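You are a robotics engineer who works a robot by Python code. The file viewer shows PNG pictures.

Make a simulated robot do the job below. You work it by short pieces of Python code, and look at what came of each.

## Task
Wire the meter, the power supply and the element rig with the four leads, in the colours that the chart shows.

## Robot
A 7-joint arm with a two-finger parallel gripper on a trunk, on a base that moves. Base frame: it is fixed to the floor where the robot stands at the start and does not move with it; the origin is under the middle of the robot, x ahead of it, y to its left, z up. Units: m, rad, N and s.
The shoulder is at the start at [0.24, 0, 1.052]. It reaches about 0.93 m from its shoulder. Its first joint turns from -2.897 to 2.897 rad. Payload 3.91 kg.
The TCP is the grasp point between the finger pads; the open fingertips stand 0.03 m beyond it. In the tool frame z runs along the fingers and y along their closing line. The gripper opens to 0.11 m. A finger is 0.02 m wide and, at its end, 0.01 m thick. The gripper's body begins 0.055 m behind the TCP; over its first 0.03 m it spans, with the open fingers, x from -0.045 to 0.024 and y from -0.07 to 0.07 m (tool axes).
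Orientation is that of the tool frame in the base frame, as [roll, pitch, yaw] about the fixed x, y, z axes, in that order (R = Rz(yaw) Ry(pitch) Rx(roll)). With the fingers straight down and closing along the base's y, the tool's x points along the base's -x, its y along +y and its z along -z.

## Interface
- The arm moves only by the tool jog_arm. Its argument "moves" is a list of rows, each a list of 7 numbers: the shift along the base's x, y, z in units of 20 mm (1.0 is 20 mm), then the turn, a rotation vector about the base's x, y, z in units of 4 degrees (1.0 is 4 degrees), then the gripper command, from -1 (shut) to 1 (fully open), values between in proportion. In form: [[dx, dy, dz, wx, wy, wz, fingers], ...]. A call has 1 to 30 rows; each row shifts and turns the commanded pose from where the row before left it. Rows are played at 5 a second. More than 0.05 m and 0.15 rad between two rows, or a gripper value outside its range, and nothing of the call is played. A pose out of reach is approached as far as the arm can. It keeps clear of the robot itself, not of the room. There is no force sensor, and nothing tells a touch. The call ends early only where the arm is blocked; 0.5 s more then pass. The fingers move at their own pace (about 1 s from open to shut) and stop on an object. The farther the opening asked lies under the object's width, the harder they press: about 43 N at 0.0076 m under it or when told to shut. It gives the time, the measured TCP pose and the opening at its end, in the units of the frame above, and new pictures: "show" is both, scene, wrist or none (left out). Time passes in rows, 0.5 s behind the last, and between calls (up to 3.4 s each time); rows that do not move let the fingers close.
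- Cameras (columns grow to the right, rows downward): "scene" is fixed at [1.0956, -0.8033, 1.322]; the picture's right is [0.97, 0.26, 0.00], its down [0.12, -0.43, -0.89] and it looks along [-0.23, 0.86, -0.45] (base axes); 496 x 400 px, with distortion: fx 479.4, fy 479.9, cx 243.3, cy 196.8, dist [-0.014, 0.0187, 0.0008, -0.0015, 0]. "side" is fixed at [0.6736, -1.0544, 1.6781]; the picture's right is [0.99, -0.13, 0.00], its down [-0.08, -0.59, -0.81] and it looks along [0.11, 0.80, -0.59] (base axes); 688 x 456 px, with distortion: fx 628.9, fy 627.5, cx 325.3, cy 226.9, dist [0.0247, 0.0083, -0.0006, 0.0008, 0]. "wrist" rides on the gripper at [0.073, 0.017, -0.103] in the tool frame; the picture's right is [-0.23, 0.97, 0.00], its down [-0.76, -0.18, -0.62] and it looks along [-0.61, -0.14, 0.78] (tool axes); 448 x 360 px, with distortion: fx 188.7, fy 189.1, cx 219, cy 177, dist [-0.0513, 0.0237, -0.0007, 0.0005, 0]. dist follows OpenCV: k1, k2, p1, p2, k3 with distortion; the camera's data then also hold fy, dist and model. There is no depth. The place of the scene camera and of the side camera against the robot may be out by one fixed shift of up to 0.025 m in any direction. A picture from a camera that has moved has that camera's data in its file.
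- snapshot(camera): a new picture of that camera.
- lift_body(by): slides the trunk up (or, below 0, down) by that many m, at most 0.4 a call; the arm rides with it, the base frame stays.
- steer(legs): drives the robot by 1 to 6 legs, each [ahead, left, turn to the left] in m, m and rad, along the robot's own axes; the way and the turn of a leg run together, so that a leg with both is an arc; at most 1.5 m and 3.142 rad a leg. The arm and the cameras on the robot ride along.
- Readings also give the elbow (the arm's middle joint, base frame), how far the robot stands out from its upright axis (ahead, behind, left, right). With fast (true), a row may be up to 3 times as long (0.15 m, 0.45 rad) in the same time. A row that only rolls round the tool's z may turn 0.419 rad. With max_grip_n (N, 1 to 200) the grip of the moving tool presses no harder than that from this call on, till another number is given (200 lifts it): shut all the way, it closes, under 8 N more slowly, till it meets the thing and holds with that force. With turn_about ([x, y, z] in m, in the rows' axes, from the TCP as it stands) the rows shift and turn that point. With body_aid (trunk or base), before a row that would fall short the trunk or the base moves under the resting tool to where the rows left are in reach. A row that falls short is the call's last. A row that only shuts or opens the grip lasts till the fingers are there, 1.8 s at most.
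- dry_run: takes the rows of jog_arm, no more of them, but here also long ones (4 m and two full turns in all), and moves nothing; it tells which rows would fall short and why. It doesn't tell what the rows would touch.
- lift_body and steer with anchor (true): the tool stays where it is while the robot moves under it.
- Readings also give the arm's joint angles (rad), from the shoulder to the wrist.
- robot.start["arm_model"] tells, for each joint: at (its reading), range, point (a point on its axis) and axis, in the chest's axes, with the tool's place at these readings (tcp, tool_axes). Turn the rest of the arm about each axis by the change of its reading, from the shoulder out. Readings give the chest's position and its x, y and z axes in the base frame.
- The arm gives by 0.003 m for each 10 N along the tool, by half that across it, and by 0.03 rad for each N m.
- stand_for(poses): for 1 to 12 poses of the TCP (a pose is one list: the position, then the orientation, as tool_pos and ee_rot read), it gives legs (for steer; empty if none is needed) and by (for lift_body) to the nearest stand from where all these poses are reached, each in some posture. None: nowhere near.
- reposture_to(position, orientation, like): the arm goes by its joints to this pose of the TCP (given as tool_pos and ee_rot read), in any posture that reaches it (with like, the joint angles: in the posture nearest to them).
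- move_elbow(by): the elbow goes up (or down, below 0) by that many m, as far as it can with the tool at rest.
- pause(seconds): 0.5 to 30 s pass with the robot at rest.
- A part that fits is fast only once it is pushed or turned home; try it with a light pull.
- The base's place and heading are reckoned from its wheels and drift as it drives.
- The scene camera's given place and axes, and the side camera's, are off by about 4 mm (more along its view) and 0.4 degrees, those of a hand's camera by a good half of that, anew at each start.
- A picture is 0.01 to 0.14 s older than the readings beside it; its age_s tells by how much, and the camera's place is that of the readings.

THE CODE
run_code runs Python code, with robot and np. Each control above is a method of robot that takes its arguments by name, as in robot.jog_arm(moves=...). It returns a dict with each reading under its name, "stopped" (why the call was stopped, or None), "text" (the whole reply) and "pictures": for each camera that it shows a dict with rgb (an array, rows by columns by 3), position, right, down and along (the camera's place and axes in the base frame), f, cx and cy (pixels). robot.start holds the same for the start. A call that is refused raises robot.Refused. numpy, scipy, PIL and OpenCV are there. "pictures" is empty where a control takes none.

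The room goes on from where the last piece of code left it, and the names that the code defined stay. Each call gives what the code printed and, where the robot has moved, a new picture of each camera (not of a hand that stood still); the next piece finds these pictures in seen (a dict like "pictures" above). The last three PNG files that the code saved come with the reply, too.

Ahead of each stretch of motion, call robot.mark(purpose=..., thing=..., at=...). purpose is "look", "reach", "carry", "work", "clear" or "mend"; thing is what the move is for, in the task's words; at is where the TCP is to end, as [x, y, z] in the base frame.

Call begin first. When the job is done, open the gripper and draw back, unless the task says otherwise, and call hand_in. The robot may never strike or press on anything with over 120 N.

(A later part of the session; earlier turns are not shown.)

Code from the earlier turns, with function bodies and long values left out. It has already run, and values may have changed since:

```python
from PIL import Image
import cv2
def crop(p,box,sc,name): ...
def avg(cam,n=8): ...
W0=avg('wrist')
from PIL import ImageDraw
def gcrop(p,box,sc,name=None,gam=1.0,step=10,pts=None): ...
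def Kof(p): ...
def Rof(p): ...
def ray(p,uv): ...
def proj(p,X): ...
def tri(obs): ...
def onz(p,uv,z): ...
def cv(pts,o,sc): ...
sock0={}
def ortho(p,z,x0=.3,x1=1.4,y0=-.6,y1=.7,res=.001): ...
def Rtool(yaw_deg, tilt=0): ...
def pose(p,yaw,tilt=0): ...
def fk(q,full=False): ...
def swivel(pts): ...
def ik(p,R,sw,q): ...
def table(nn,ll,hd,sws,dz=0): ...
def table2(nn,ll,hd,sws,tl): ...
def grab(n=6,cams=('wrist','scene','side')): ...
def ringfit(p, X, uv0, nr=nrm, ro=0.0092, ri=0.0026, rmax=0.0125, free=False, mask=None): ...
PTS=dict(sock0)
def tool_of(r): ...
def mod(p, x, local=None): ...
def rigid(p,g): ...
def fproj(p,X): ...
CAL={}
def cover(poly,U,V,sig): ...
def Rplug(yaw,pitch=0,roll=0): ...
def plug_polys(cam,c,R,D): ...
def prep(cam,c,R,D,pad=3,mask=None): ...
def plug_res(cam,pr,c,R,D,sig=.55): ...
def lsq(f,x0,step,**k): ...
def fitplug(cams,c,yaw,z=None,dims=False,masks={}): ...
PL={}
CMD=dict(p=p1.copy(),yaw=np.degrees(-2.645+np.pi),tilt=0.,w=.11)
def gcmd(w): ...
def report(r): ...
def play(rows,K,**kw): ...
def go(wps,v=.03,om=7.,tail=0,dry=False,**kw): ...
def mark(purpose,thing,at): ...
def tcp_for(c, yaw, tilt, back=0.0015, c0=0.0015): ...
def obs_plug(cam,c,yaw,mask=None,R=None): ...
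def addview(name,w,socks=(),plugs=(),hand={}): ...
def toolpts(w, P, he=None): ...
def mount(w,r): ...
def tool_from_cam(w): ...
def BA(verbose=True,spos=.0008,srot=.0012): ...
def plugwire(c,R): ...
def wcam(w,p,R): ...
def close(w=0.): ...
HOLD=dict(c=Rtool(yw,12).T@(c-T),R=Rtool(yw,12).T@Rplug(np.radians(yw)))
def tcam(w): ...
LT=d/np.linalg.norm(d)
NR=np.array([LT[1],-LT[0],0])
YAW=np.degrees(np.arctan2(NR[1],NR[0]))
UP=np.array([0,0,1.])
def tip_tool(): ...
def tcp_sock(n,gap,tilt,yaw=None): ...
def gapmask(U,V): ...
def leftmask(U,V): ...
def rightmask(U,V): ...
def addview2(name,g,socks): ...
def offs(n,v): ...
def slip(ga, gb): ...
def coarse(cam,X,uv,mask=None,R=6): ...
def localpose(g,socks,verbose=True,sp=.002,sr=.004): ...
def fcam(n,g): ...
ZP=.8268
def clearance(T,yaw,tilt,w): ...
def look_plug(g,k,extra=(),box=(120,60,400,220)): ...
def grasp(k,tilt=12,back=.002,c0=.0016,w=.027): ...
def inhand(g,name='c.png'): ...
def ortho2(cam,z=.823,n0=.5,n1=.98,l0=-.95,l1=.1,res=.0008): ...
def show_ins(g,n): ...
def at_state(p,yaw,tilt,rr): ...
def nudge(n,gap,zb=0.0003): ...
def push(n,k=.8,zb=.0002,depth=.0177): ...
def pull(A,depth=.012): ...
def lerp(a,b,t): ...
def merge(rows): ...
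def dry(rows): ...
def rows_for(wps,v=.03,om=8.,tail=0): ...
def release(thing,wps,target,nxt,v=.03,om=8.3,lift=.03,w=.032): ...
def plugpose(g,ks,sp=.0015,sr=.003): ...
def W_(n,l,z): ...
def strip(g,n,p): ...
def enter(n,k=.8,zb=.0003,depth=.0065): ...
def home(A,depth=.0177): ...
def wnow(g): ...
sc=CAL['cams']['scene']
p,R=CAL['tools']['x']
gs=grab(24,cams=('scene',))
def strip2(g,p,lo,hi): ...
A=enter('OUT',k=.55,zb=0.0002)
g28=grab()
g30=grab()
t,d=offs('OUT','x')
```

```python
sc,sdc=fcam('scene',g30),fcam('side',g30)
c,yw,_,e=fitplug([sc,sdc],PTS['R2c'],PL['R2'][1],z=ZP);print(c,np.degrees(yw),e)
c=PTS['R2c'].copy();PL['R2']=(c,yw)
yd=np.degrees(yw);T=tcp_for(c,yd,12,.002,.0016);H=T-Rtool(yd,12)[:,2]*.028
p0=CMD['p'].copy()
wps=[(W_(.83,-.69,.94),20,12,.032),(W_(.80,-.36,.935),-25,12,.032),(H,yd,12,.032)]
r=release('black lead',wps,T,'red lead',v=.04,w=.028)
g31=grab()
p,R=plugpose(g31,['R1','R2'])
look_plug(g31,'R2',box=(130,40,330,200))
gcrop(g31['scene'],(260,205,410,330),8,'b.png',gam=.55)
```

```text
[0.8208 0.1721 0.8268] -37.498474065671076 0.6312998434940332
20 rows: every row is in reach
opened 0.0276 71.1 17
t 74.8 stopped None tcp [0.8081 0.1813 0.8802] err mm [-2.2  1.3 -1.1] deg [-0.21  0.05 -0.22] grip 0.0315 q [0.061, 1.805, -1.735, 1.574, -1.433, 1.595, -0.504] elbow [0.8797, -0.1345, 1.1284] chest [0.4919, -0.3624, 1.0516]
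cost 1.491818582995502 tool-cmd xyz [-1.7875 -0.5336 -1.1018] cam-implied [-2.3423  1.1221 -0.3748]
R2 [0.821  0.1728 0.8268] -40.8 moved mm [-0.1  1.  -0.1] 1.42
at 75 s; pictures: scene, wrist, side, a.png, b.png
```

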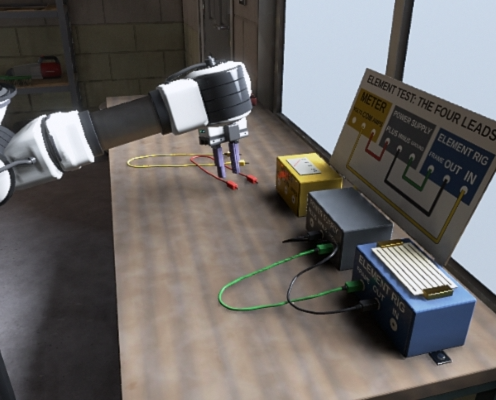

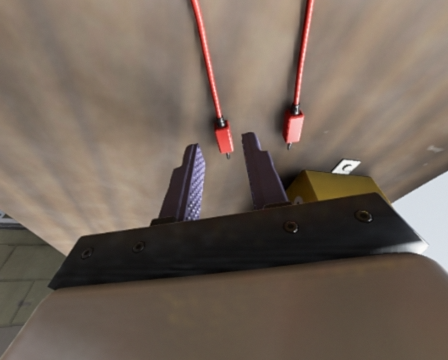

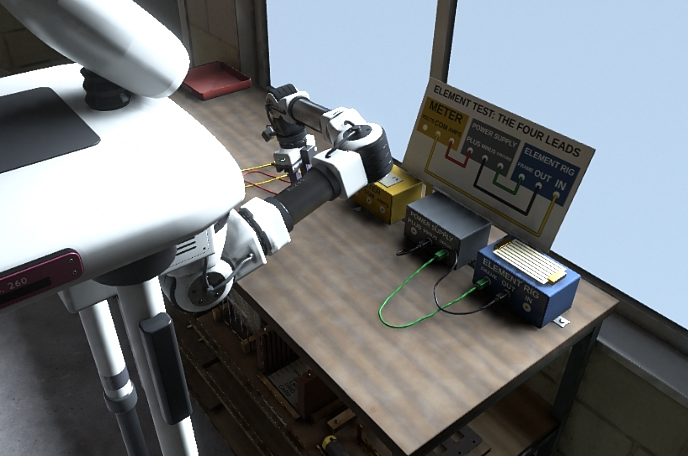

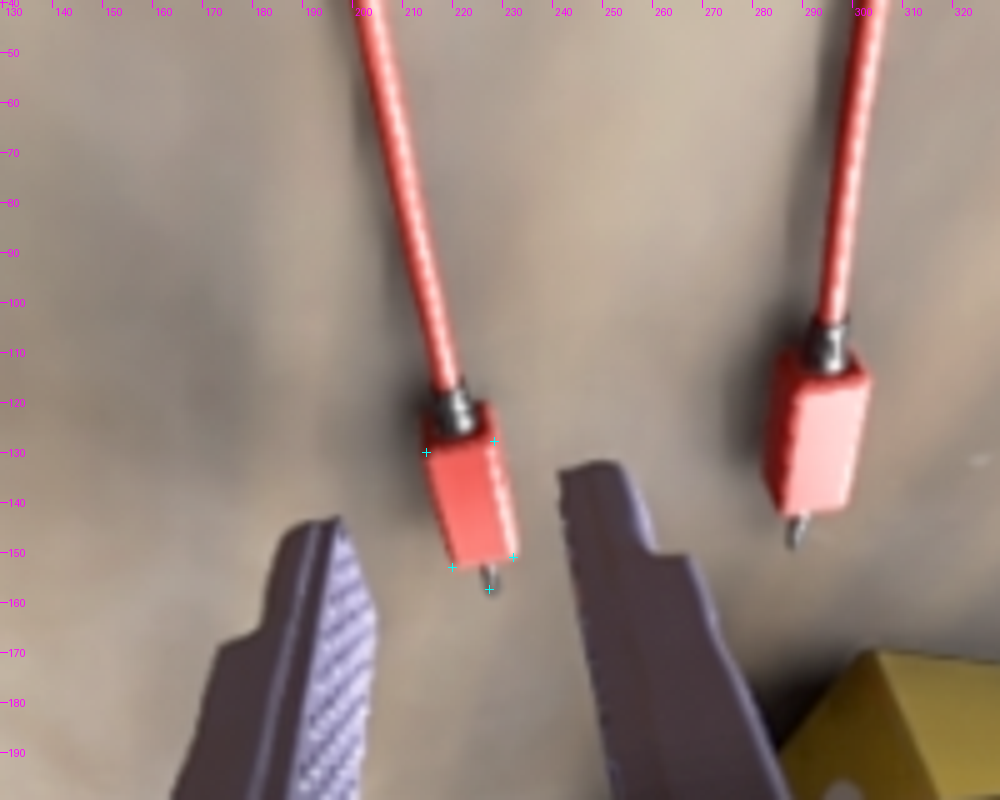

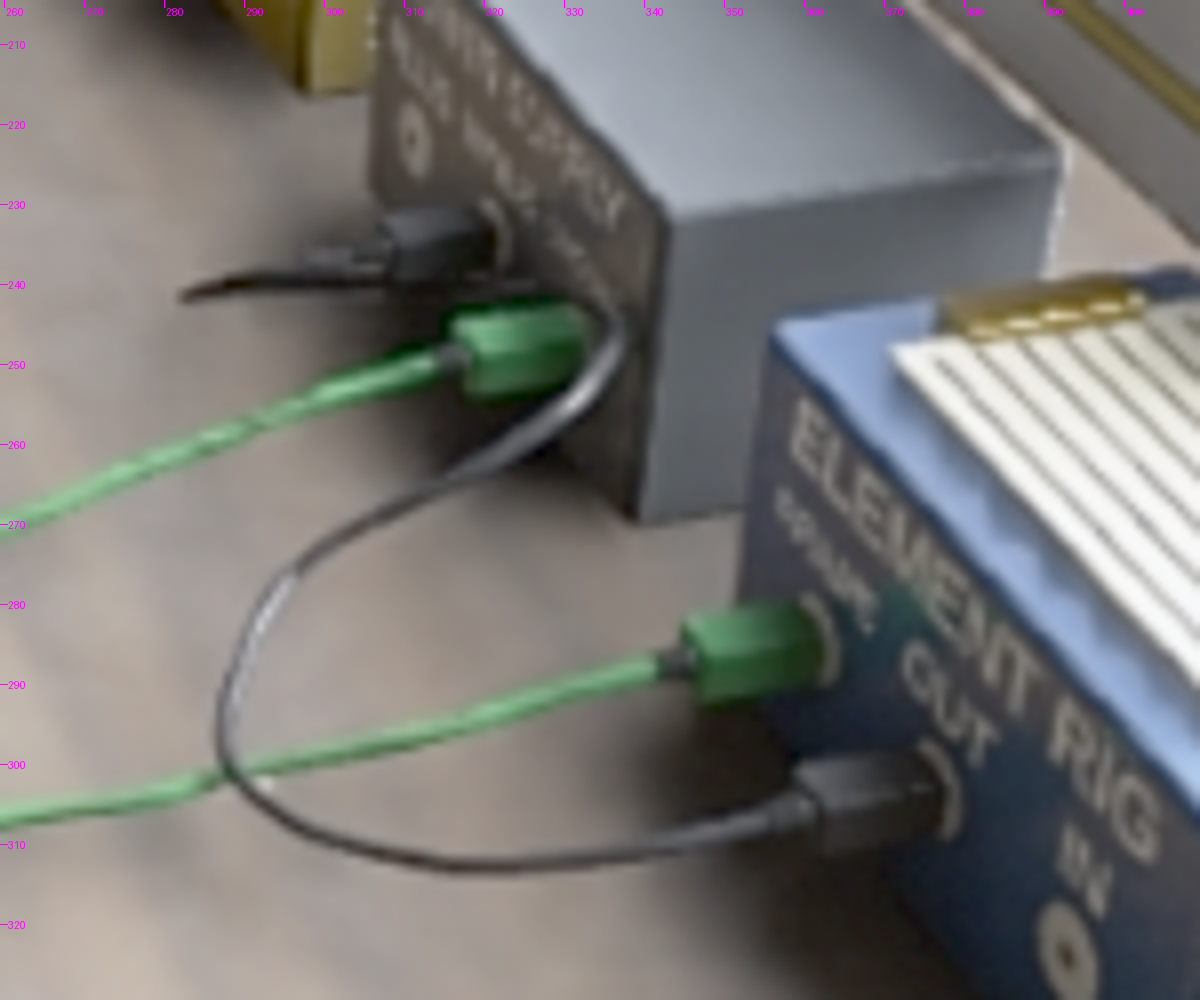

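```python
def rebase(g):
    p=tool_from_cam(wnow(g))[0];print('rebase mm',((p-CMD['p'])*1e3).round(1));CMD['p']=p
rebase(g31)
PL['R2']=(PL['R2'][0],np.radians(-39.5))
r=grasp('R2',back=.0025,c0=.0015)
g32=grab();inhand(g32,'a.png')
```

```text
rebase mm [-1.7  0.9 -0.6]
clear [np.float64(67.2), np.float64(82.8)]
t 76.9 stopped None tcp [0.816  0.1773 0.8534] err mm [ 1.3 -0.7 -0.3] deg [-0.31  0.21  0.03] grip 0.0119 q [0.07, 1.772, -1.768, 1.576, -1.463, 1.564, -0.482] elbow [0.8849, -0.1369, 1.1182] chest [0.4919, -0.3624, 1.0516]
in hand: plug further forward by mm [-2.15]
at 77 s; pictures: scene, wrist, side, a.png
```

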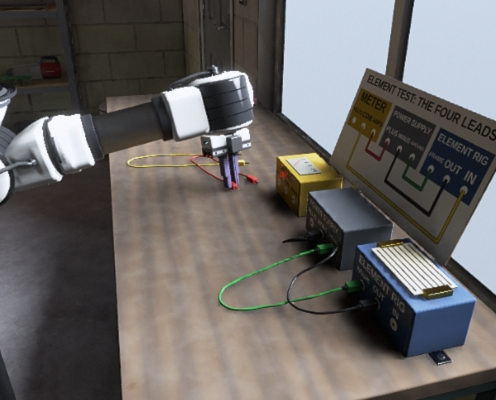

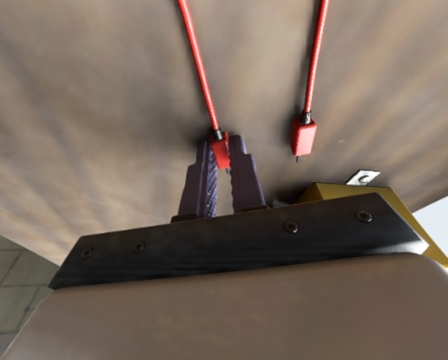

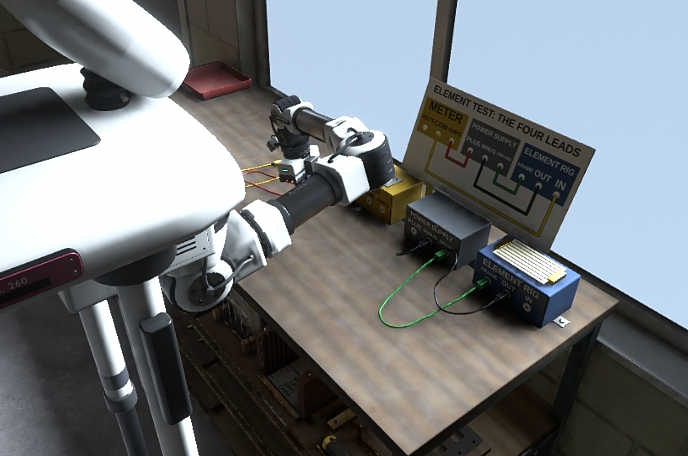

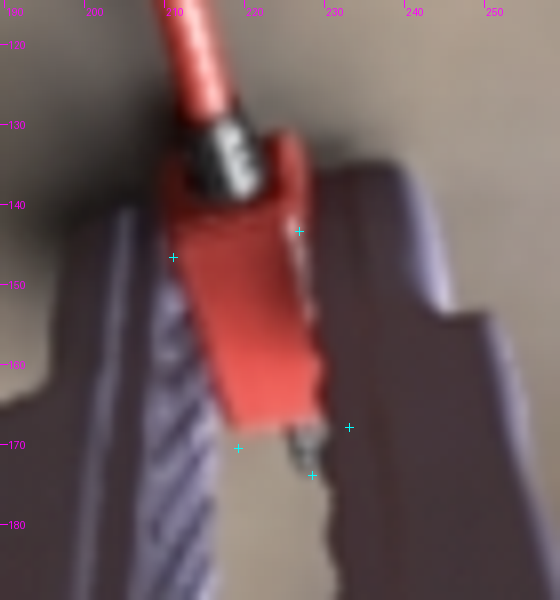

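```python
HOLD['c']=HOLD['c']-HOLD['R'][:,0]*.0021
p0=CMD['p'].copy();E=tcp_sock('PLUS',.007,12)
wps=[(p0+UP*.028+W_(.002,-.012,0),CMD['yaw'],12,0),(W_(.81,-.38,.895),-18,12,0),(W_(.828,-.478,.885),18,12,0),(E-NR*.016+UP*.0005,YAW,12,0),(E,YAW,12,0)]
rows,K=rows_for(wps,.022,8,tail=2);dry(rows)
mark('carry','red lead',tcp_sock('PLUS',-.013,12))
r=play(rows,K)
g33=grab()
gcrop(g33['wrist'],(0,20,448,230),3,'c.png',gam=.7)
gcrop(g33['side'],(220,140,420,260),7,'a.png',gam=.8)
localpose(g33,[('PLUS',gapmask),('AMPS',None),('COM',None)]);offs('PLUS','x');show_ins(g33,'PLUS')
```

```text
18 rows: every row is in reach
t 80.6 stopped None tcp [ 0.999  -0.0304  0.8801] err mm [ 1.5 -2.9  0.8] deg [-0.12  0.16 -0.34] grip 0.0119 q [0.86, 1.763, -1.63, 1.937, -1.595, 1.349, -2.047] elbow [0.9218, -0.4061, 1.1186] chest [0.4911, -0.363, 1.0533]
  PLUS [231.5 176.3] [ 1.05 -0.12] 0.55 1.3
  AMPS [351.8 154.3] [ 0.69 -0.69] 0.66 3.0
  COM [414.2 142.8] [ 0.82 -0.83] 0.73 2.6
  cost 0.8 tool-cmd (ahead,left,up) [-0.61 -2.46  1.52] rot deg [ 0.12  0.13 -0.44]
socket minus tip: ahead,left,up mm [ 7.676   2.6551 -1.4427] pin dir [ 1.     -0.0077 -0.0023]
at 81 s; pictures: scene, wrist, side, c.png, a.png, b.png
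```

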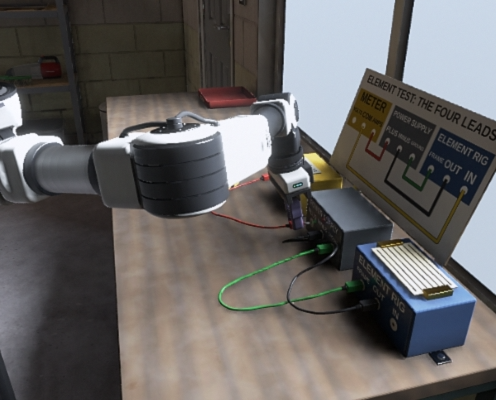

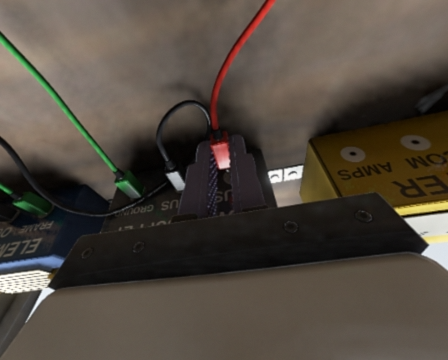

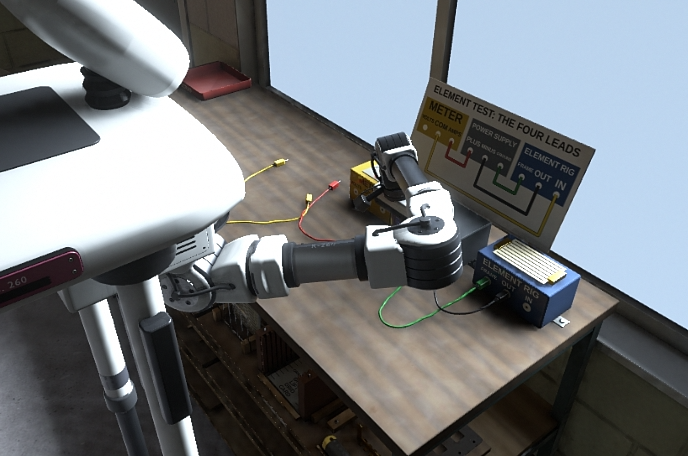

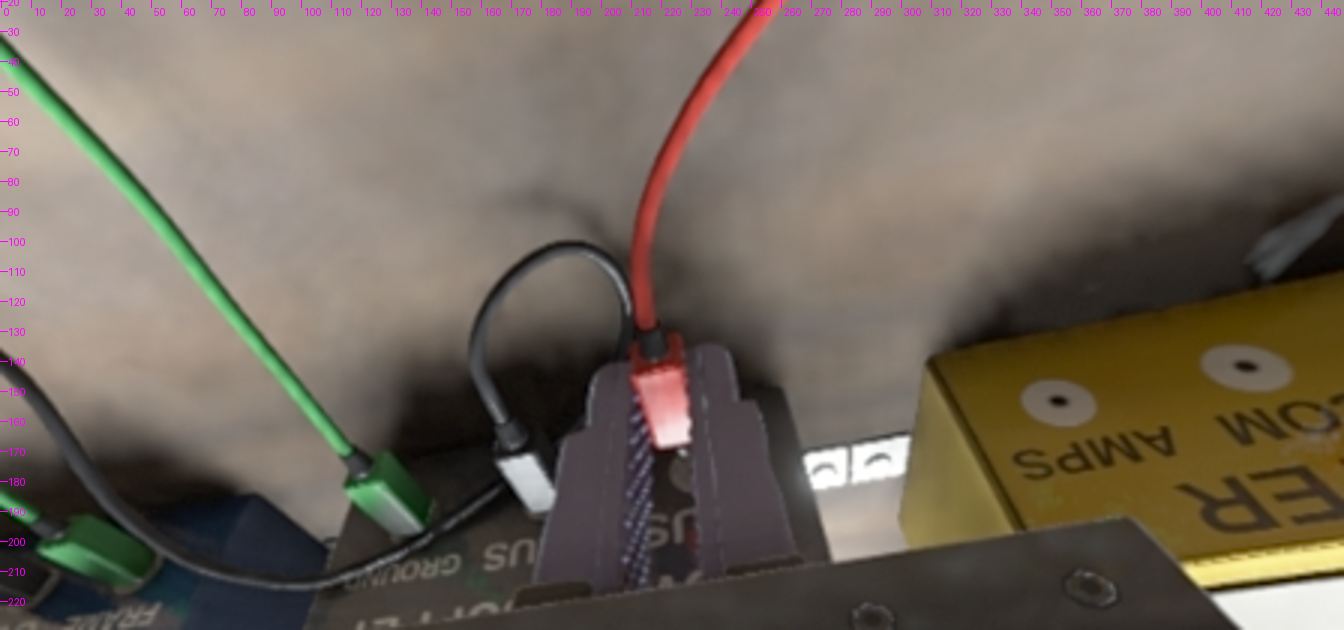

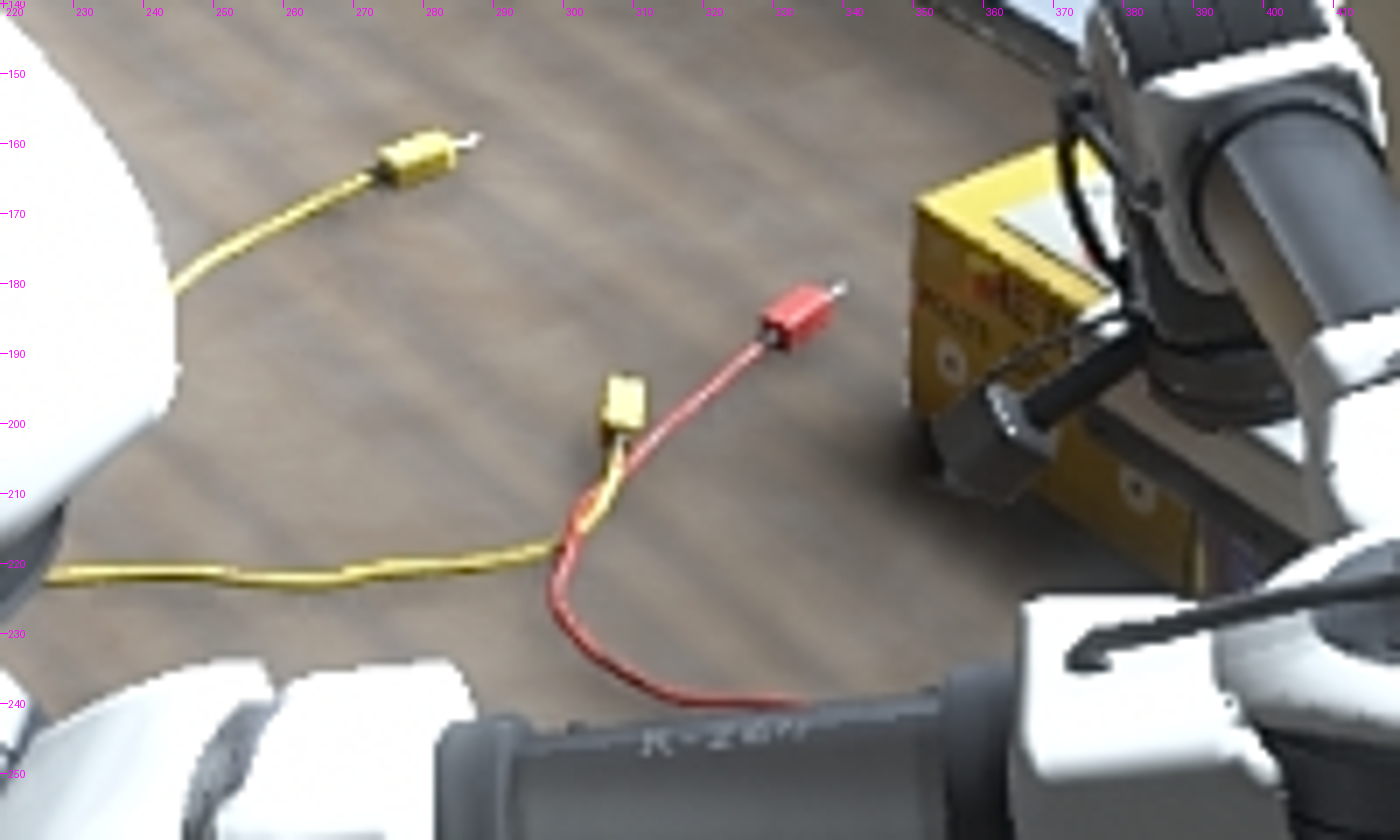

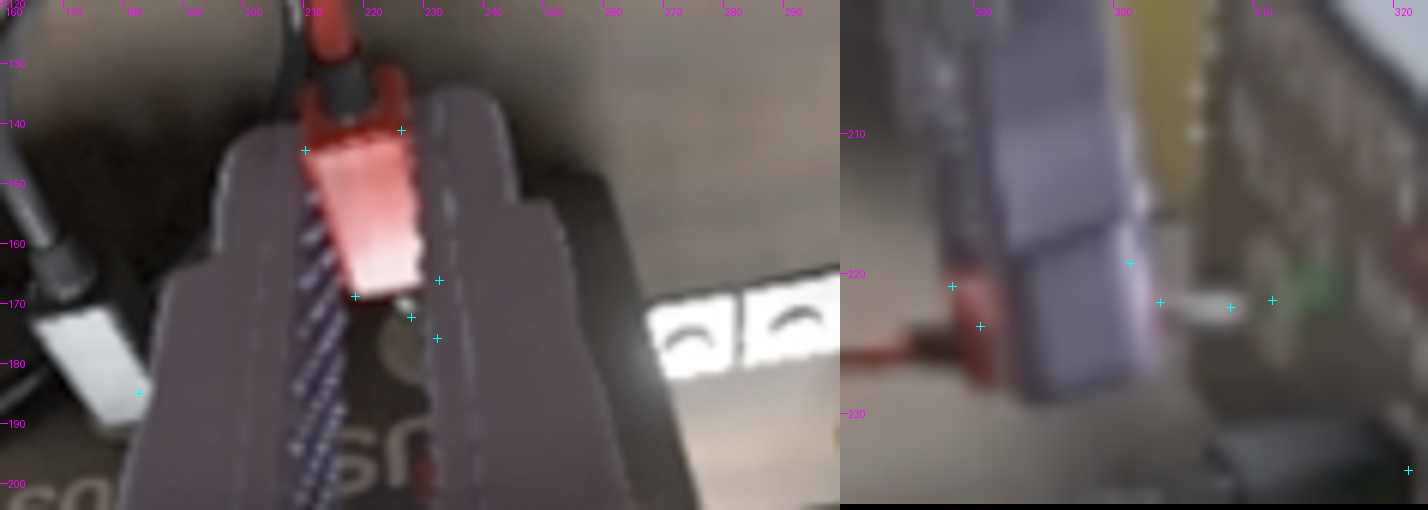

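```python
mark('work','red lead',tcp_sock('PLUS',-.013,12))
r=go([(nudge('PLUS',.003)+LT*.0003,YAW+.3,12,0)],v=.005,tail=1)
g34=grab()
localpose(g34,[('PLUS',gapmask),('AMPS',None),('COM',None)]);t,d=offs('PLUS','x');show_ins(g34,'PLUS')
```

```text
socket minus tip: ahead,left,up mm [ 7.676   2.6551 -1.4427] pin dir [ 1.     -0.0077 -0.0023]
t 81.5 stopped None tcp [ 1.0029 -0.0245  0.8775] err mm [ 2.8 -1.8 -0.1] deg [-0.02  0.22  0.02] grip 0.0119 q [0.846, 1.758, -1.639, 1.916, -1.6, 1.344, -2.061] elbow [0.9222, -0.4045, 1.1186] chest [0.4911, -0.363, 1.0533]
  PLUS [228.1 175.7] [ 0.95 -0.02] 0.56 1.5
  AMPS [352.8 153.4] [ 0.32 -0.34] 0.67 2.7
  COM [417.5 141.8] [ 0.35 -0.35] 0.77 2.4
  cost 0.7 tool-cmd (ahead,left,up) [ 0.33 -3.23 -0.24] rot deg [ 0.1   0.11 -0.21]
socket minus tip: ahead,left,up mm [2.0461 0.1753 2.0401] pin dir [ 1.      0.0015 -0.0019]
at 82 s; pictures: scene, wrist, side, b.png
```

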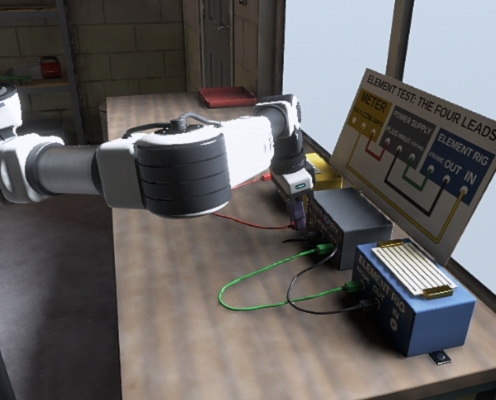

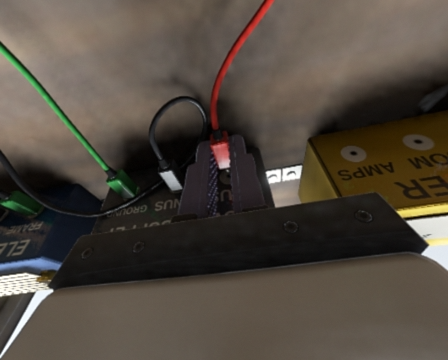

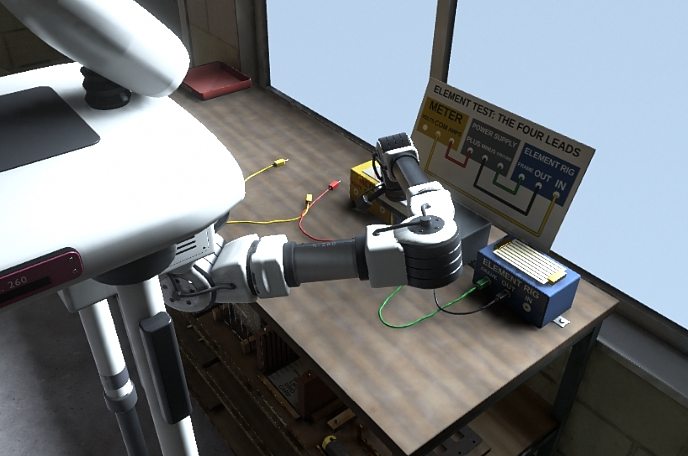

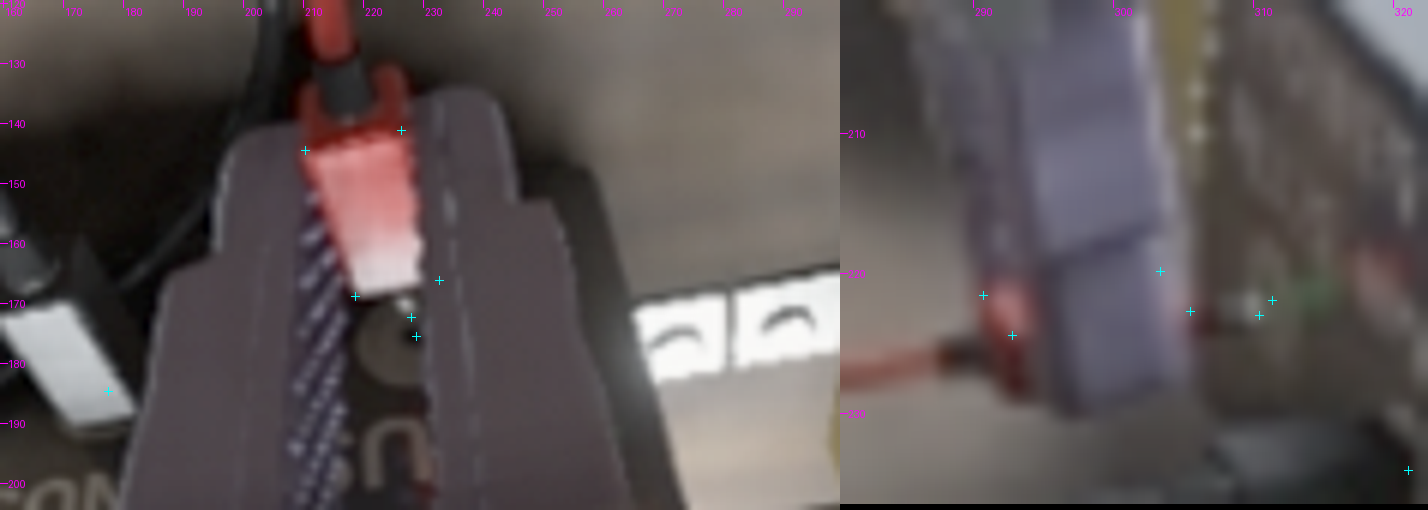

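```python
r=go([(CMD['p']+UP*.0015+NR*.0006,YAW+.3,12,0)],v=.005,tail=1)
g35=grab()
localpose(g35,[('PLUS',gapmask),('AMPS',None),('COM',None)]);t,d=offs('PLUS','x');show_ins(g35,'PLUS')
```

```text
t 82.2 stopped None tcp [ 1.0015 -0.025   0.8792] err mm [ 0.8 -2.6  0.1] deg [-0.02  0.22  0.02] grip 0.0119 q [0.845, 1.759, -1.635, 1.916, -1.597, 1.346, -2.059] elbow [0.9218, -0.4028, 1.121] chest [0.4911, -0.363, 1.0533]
  PLUS [226.6 174.4] [ 1.04 -0.44] 0.58 1.3
  AMPS [349.8 152.4] [ 0.95 -0.92] 0.71 2.6
  COM [413.4 140.9] [ 1.26 -0.99] 0.72 2.9
  cost 0.6 tool-cmd (ahead,left,up) [-0.   -2.23  0.29] rot deg [ 0.1   0.12 -0.19]
socket minus tip: ahead,left,up mm [ 1.7855 -0.8346  0.021 ] pin dir [ 1.      0.0019 -0.0022]
at 82 s; pictures: scene, wrist, side, b.png
```

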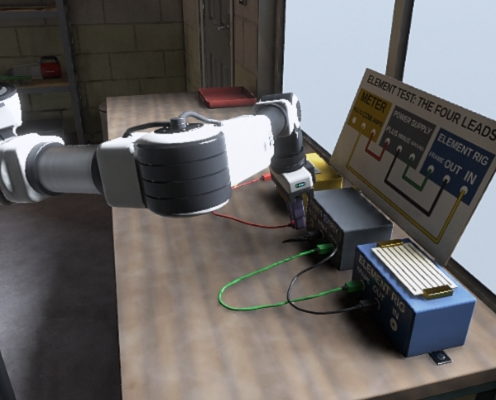

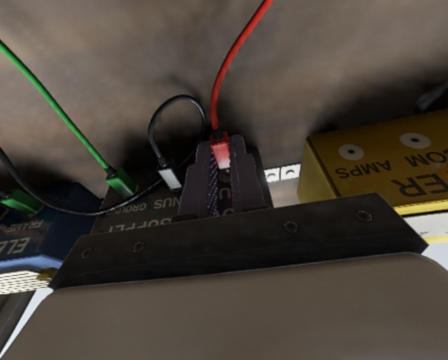

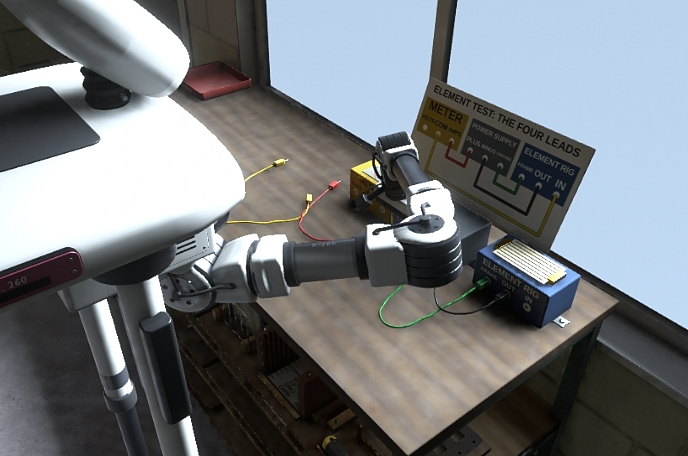

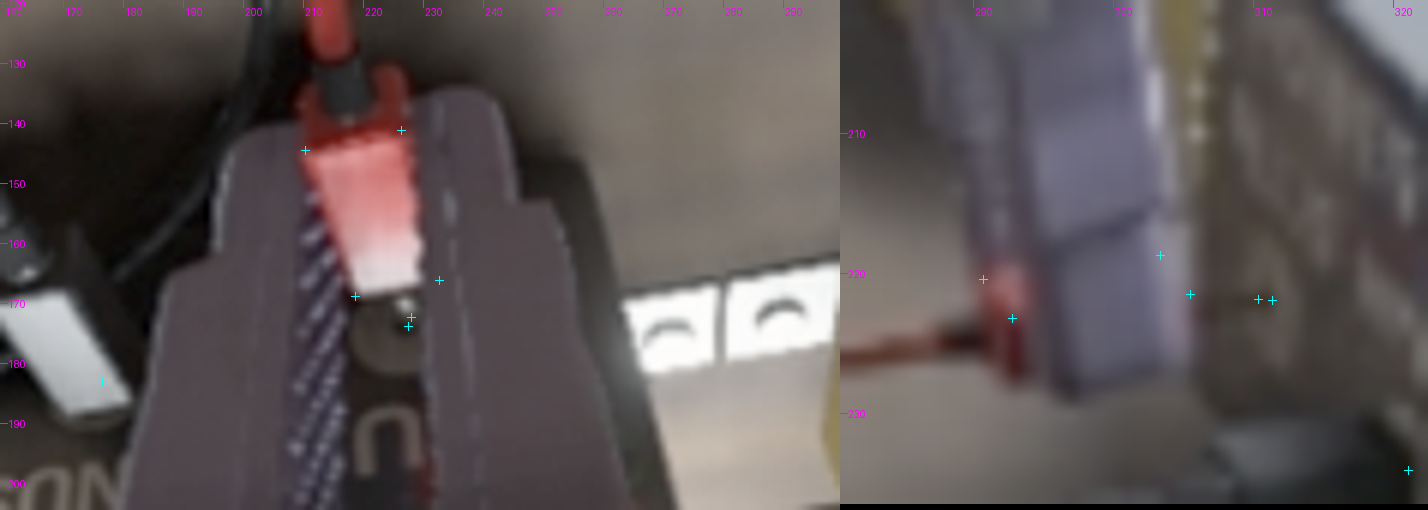

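```python
A=enter('PLUS',k=.6,zb=0.0003)
g36=grab()
localpose(g36,[('AMPS',None),('COM',None)]);t,d=offs('PLUS','x')
if d@NR<-.0035:
    home(A,.0172)
    g37=grab()
    localpose(g37,[('AMPS',None),('COM',None)]);t,d=offs('PLUS','x');show_ins(g37,'PLUS')
else: show_ins(g36,'PLUS')
```

```text
socket minus tip: ahead,left,up mm [ 1.7855 -0.8346  0.021 ] pin dir [ 1.      0.0019 -0.0022]
t 83.6 stopped None tcp [ 1.0084 -0.0206  0.8795] err mm [ 0.2 -1.7  0.6] deg [-0.17  0.13 -0.25] grip 0.0119 q [0.829, 1.758, -1.639, 1.885, -1.595, 1.349, -2.075] elbow [0.9263, -0.3993, 1.1185] chest [0.4908, -0.3633, 1.0534]
  AMPS [353.5 144.4] [ 1.08 -0.16] 0.7 3.1
  COM [420.6 132. ] [ 1.38 -0.22] 0.77 2.7
  cost 0.1 tool-cmd (ahead,left,up) [-0.15 -1.93  0.36] rot deg [-0.03  0.14 -0.23]
socket minus tip: ahead,left,up mm [-6.3415 -0.5521  0.1294] pin dir [ 1.      0.0013 -0.0024]
t 84.7 stopped None tcp [ 1.0148 -0.0186  0.8791] err mm [-2.8 -4.8  0.2] deg [-0.55  0.71 -0.26] grip 0.0119 q [0.813, 1.754, -1.641, 1.85, -1.583, 1.356, -2.098] elbow [0.9242, -0.3927, 1.1138] chest [0.4906, -0.3634, 1.0534]
  AMPS [357.5 137.5] [-0.12  0.41] 0.7 3.2
  COM [428.3 124.1] [-0.42  0.58] 0.74 2.9
  cost 0.1 tool-cmd (ahead,left,up) [-3.81 -1.83  0.54] rot deg [-0.11  0.73 -0.16]
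socket minus tip: ahead,left,up mm [-13.108   -0.6487   0.279 ] pin dir [ 0.9999  0.0024 -0.0128]
at 85 s; pictures: scene, wrist, side, b.png
```

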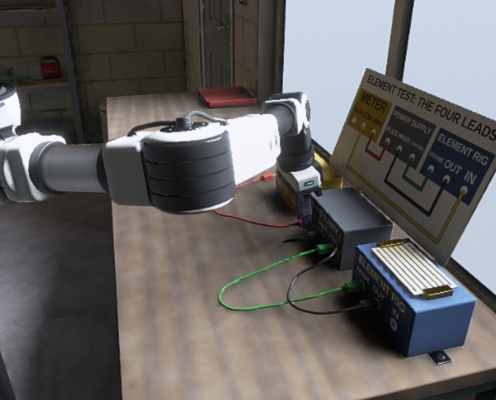

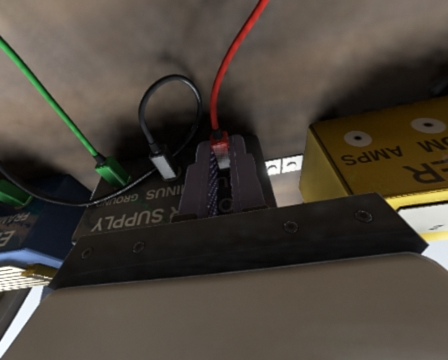

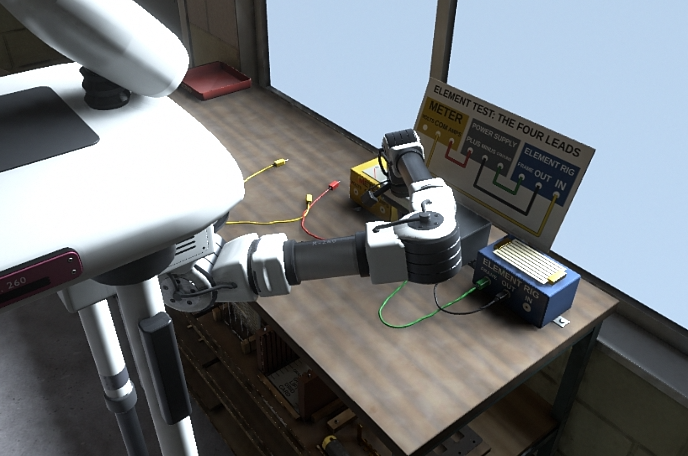

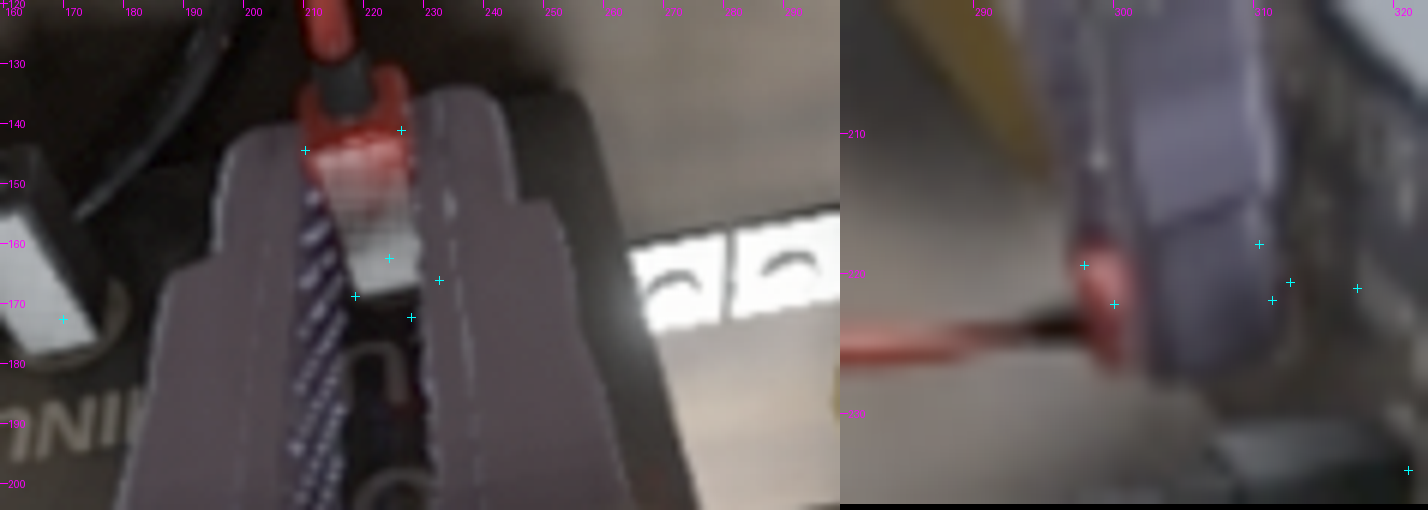

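```python
pull(A,.0122)
g38=grab()
localpose(g38,[('AMPS',None),('COM',None)]);t,d=offs('PLUS','x')
sdc=fcam('side',g38)
for k,a,b in[('Y2',(308.6,197.5),(308,203)),('R1',(333.3,184.5),(327.5,189)),('Y1',(279,162),(272,165))]:
    A_=onz(sdc,a,ZP);B_=onz(sdc,b,ZP);yw=np.arctan2(*(A_-B_)[1::-1])
    c,yw,_,e=fitplug([sdc],A_,yw,z=ZP);PL[k]=(c,yw);PTS[k+'c']=c.copy();print(k,c,np.degrees(yw).round(1),(c@NR).round(3),(c@LT).round(3),e)
ortho2(sdc,n0=.6,n1=.96,l0=-.55,l1=.05,res=.0005).save('a.png')
```

```text
t 85.4 stopped None tcp [ 1.0146 -0.019   0.8787] err mm [ 1.4 -2.8 -0.2] deg [ 0.14  0.04 -0.14] grip 0.0119 q [0.824, 1.756, -1.641, 1.866, -1.597, 1.344, -2.087] elbow [0.9243, -0.3988, 1.1183] chest [0.4913, -0.3629, 1.0533]
  AMPS [356.6 138.9] [ 0.74 -1.03] 0.7 3.1
  COM [426.5 125.7] [ 0.93 -1.06] 0.75 2.9
  cost 0.1 tool-cmd (ahead,left,up) [ 0.68 -2.02  0.23] rot deg [ 0.05 -0.07 -0.12]
socket minus tip: ahead,left,up mm [-12.9739  -0.5609   0.1458] pin dir [1.     0.0031 0.0012]
Y2 [0.8247 0.1863 0.8268] 81.2 0.813 -0.231 1.3549547673997762
R1 [0.8946 0.2411 0.8268] 44.4 0.901 -0.217 0.773370891755308
Y1 [0.7704 0.3736 0.8268] 28.4 0.855 -0.041 1.0987252492992614
at 85 s; pictures: scene, wrist, side, a.png
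```

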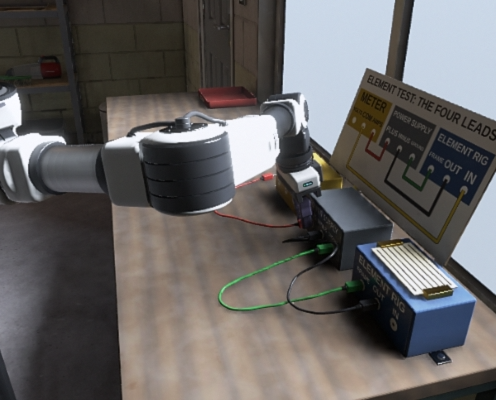

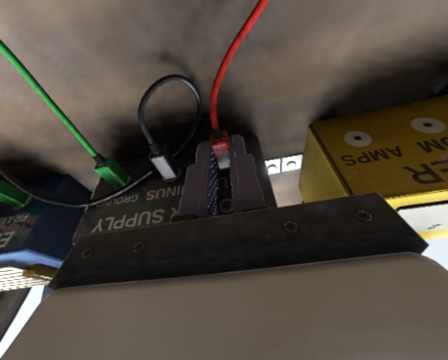

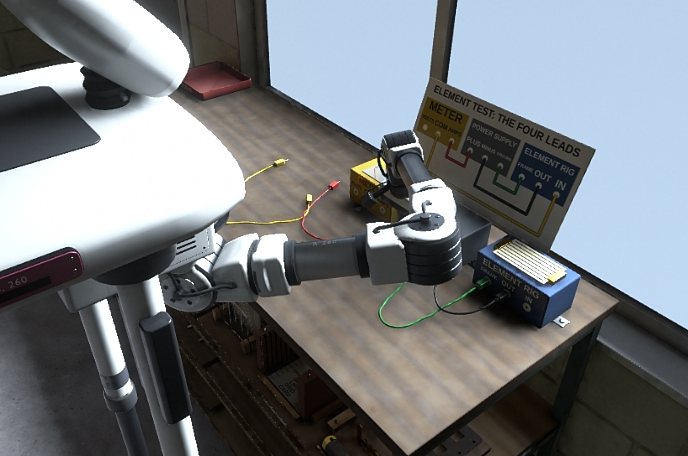

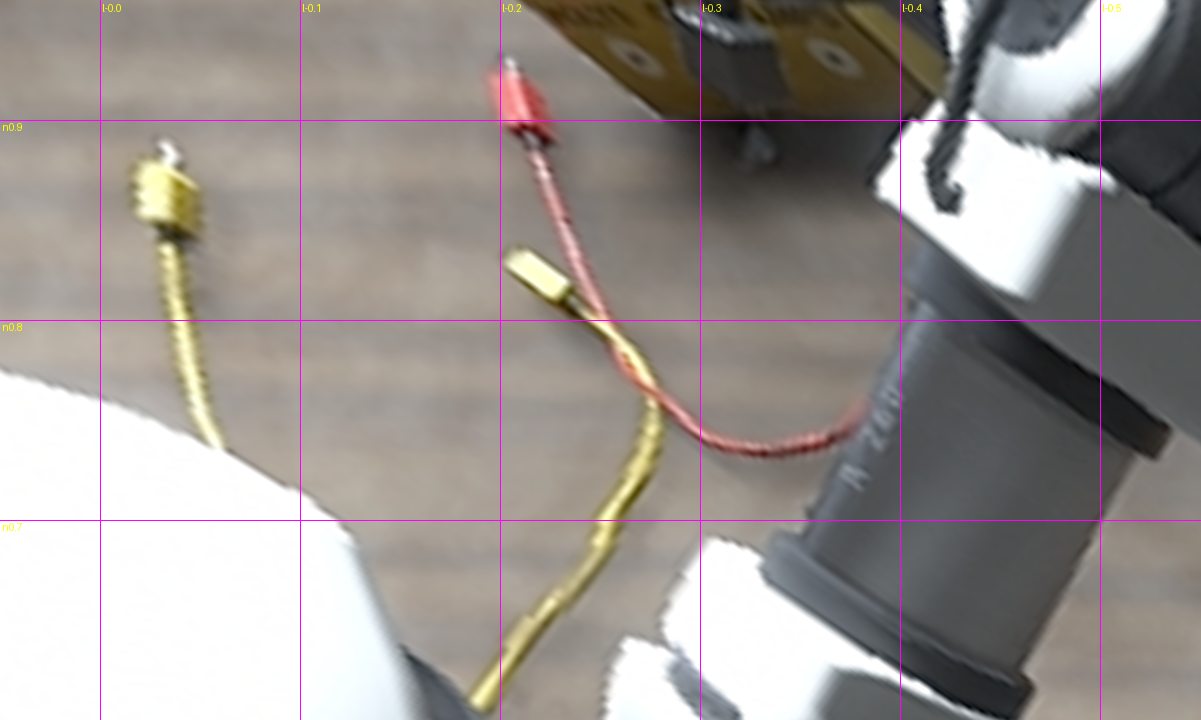

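```python
CMD['p']=CMD['p']+W_(0,-.0015,0)
c,yw=PL['Y2'];yd=np.degrees(yw);T=tcp_for(c,yd,12,.002,.0016);H=T-Rtool(yd,12)[:,2]*.028
wps=[(W_(.84,-.44,.93),38,12,.03),(W_(.81,-.30,.92),70,12,.028),(H,yd,12,.026)]
r=release('red lead',wps,T,'yellow lead',v=.035,w=.026)
g39=grab()
w=look_plug(g39,'Y2',box=(130,40,330,200))
gcrop(g39['scene'],(190,140,340,250),8,'b.png',gam=.6)
```

```text
14 rows: every row is in reach
opened 0.0257 87.0 11
t 89.5 stopped None tcp [0.8254 0.1726 0.8798] err mm [ 2.7 -0.3 -1.4] deg [ 0.02  0.26 -0.28] grip 0.0267 q [0.316, 1.712, -1.614, 1.787, -1.552, 1.318, -2.58] elbow [0.9249, -0.2146, 1.1034] chest [0.4911, -0.363, 1.0533]
Y2 [0.8245 0.1875 0.8268] 80.4 moved mm [-0.2  1.2  0. ] 1.51
at 90 s; pictures: scene, wrist, side, a.png, b.png
```

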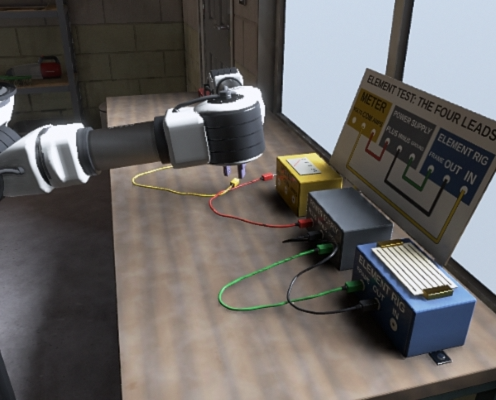

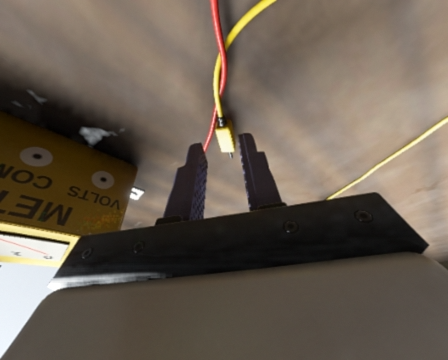

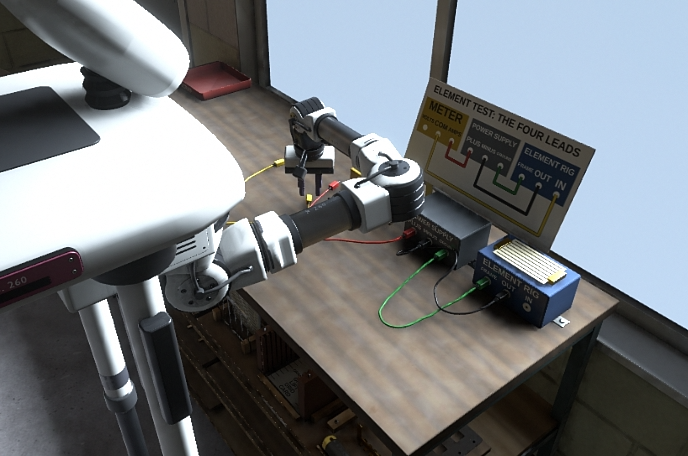

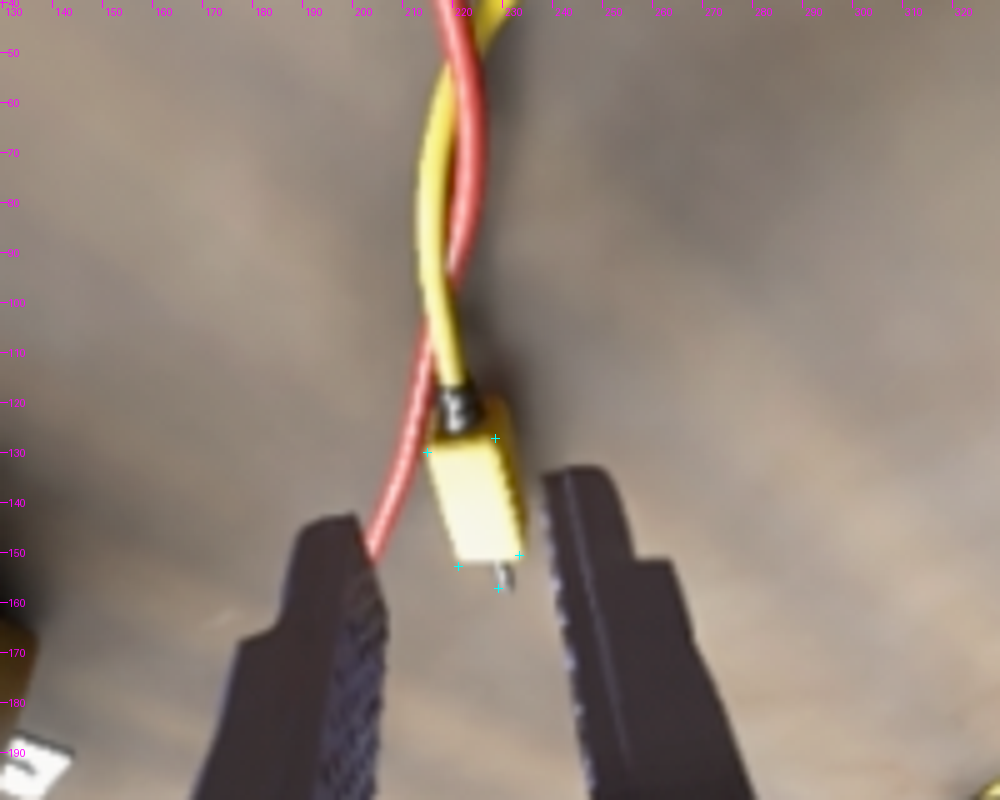

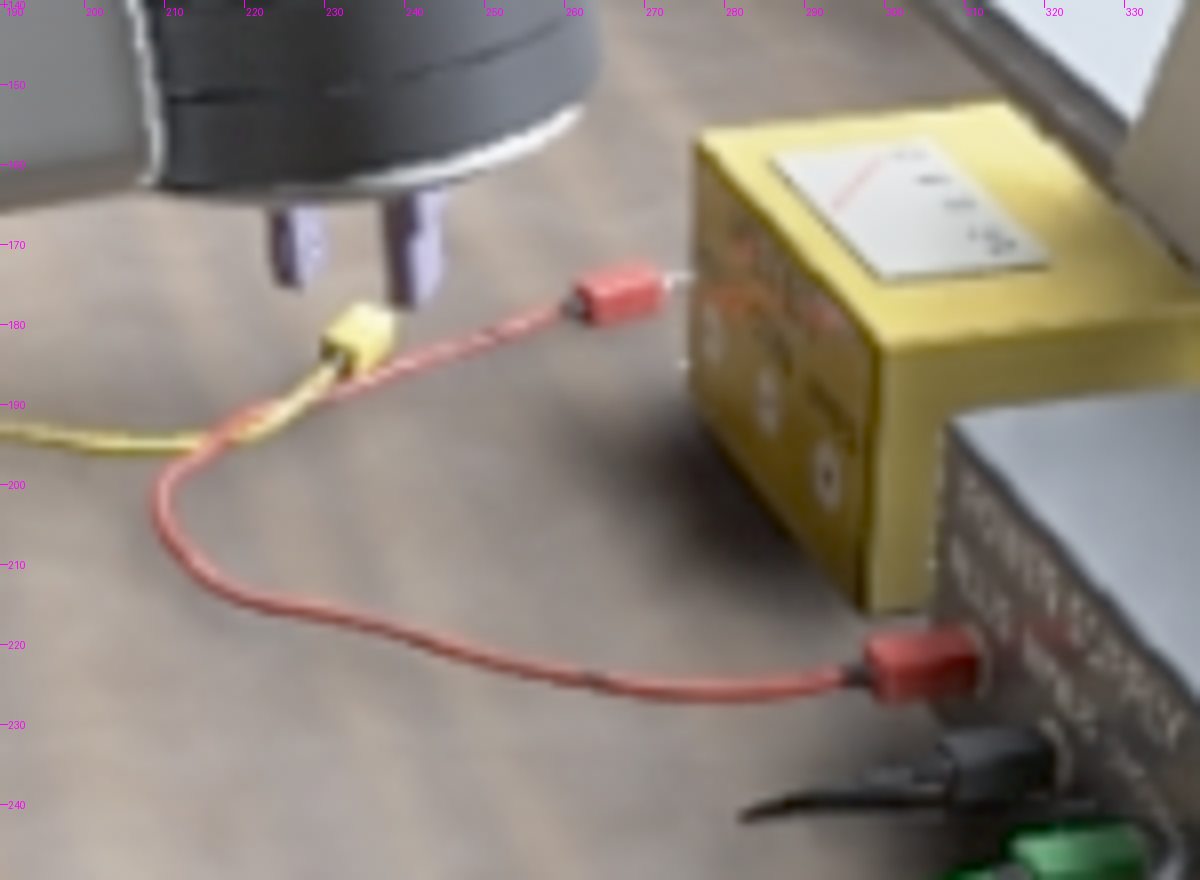

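```python
a=onz(w,cv((508,588),(130,40),5),ZP);b=onz(w,cv((454,388),(130,40),5),ZP);yw=np.arctan2(*(a-b)[1::-1]);print(np.degrees(yw),np.linalg.norm(a-b))
top=[onz(w,cv(q,(130,40),5),ZP+.00575) for q in[(427,448),(495,438),(523,557),(459,563)]];c=np.mean(top,0);c[2]=ZP
print(c,PL['Y2'][0],a-Rplug(yw)[:,0]*.0262,[ (Rplug(yw).T@(x-c)*1e3).round(1) for x in top])
for uv in[(440,310),(420,390),(408,450),(392,505),(373,555)]:
    X=onz(w,cv(uv,(130,40),5),.823);print((Rplug(yw).T@(X-c)*1e3).round(1))
sc=fcam('scene',g39)
print(tri([(w,cv((508,588),(130,40),5)),(fcam('side',g39),(309.3,193))]))
print(tri([(w,cv((454,388),(130,40),5)),(sc,cv((334,368),(190,140),8))]))
```

```text
81.91553026901366 0.04709184781384992
[0.8243 0.1872 0.8268] [0.8245 0.1875 0.8268] [0.8235 0.1882 0.8268] [array([-13.9,  -5.4,   5.8]), array([-12.8,   5.8,   5.8]), array([14.3,  5.7,  5.8]), array([12.5, -6.1,  5.8])]
[-31.7   1.6  -3.8]
[-18.7  -5.   -3.8]
[ -7.6 -10.1  -3.8]
[  3.5 -16.3  -3.8]
[ 14.5 -23.3  -3.8]
(array([0.8289, 0.2157, 0.8256]), [array([-1.2 ,  0.75]), array([-0.54,  0.21])])
(array([0.8209, 0.1675, 0.8274]), [array([-0.4 ,  0.58]), array([-0.21,  0.11])])
at 90 s; pictures: none, as the robot has not moved
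```

```python
rebase(g39)
yw=np.radians(81.5);PL['Y2']=(c,yw);yd=81.5;u=Rplug(yw)[:,0];T=tcp_for(c,yd,12,.003,.0013)
print(clearance(T+u*.028,yd,12,.021),clearance(T,yd,12,.021))
rows,K=rows_for([(T+u*.027+UP*.012,yd,12,.021),(T+u*.028+UP*.001,yd,12,.021),(T+u*.02,yd,12,.021),(T,yd,12,.021)],v=.009,tail=1)
r=play(rows,K)
g40=grab()
gcrop(g40['wrist'],(150,60,320,200),6,'a.png',gam=.8,pts=fproj(mod(wnow(g40),CAL['he']),plugwire(c,Rplug(yw))))
gcrop(g40['scene'],(190,150,290,220),10,'b.png',gam=.7)
```

```text
rebase mm [ 1.8  0.3 -1.1]
[np.float64(29.7), np.float64(68.7)] [np.float64(33.2), np.float64(72.6)]
t 91.8 stopped None tcp [0.8217 0.1772 0.8552] err mm [-1.3 -1.4  1.7] deg [ 0.05  0.08 -0.26] grip 0.0217 q [0.295, 1.682, -1.656, 1.778, -1.59, 1.285, -2.569] elbow [0.9244, -0.2104, 1.0925] chest [0.4911, -0.363, 1.0533]
at 92 s; pictures: scene, wrist, side, a.png, b.png
```

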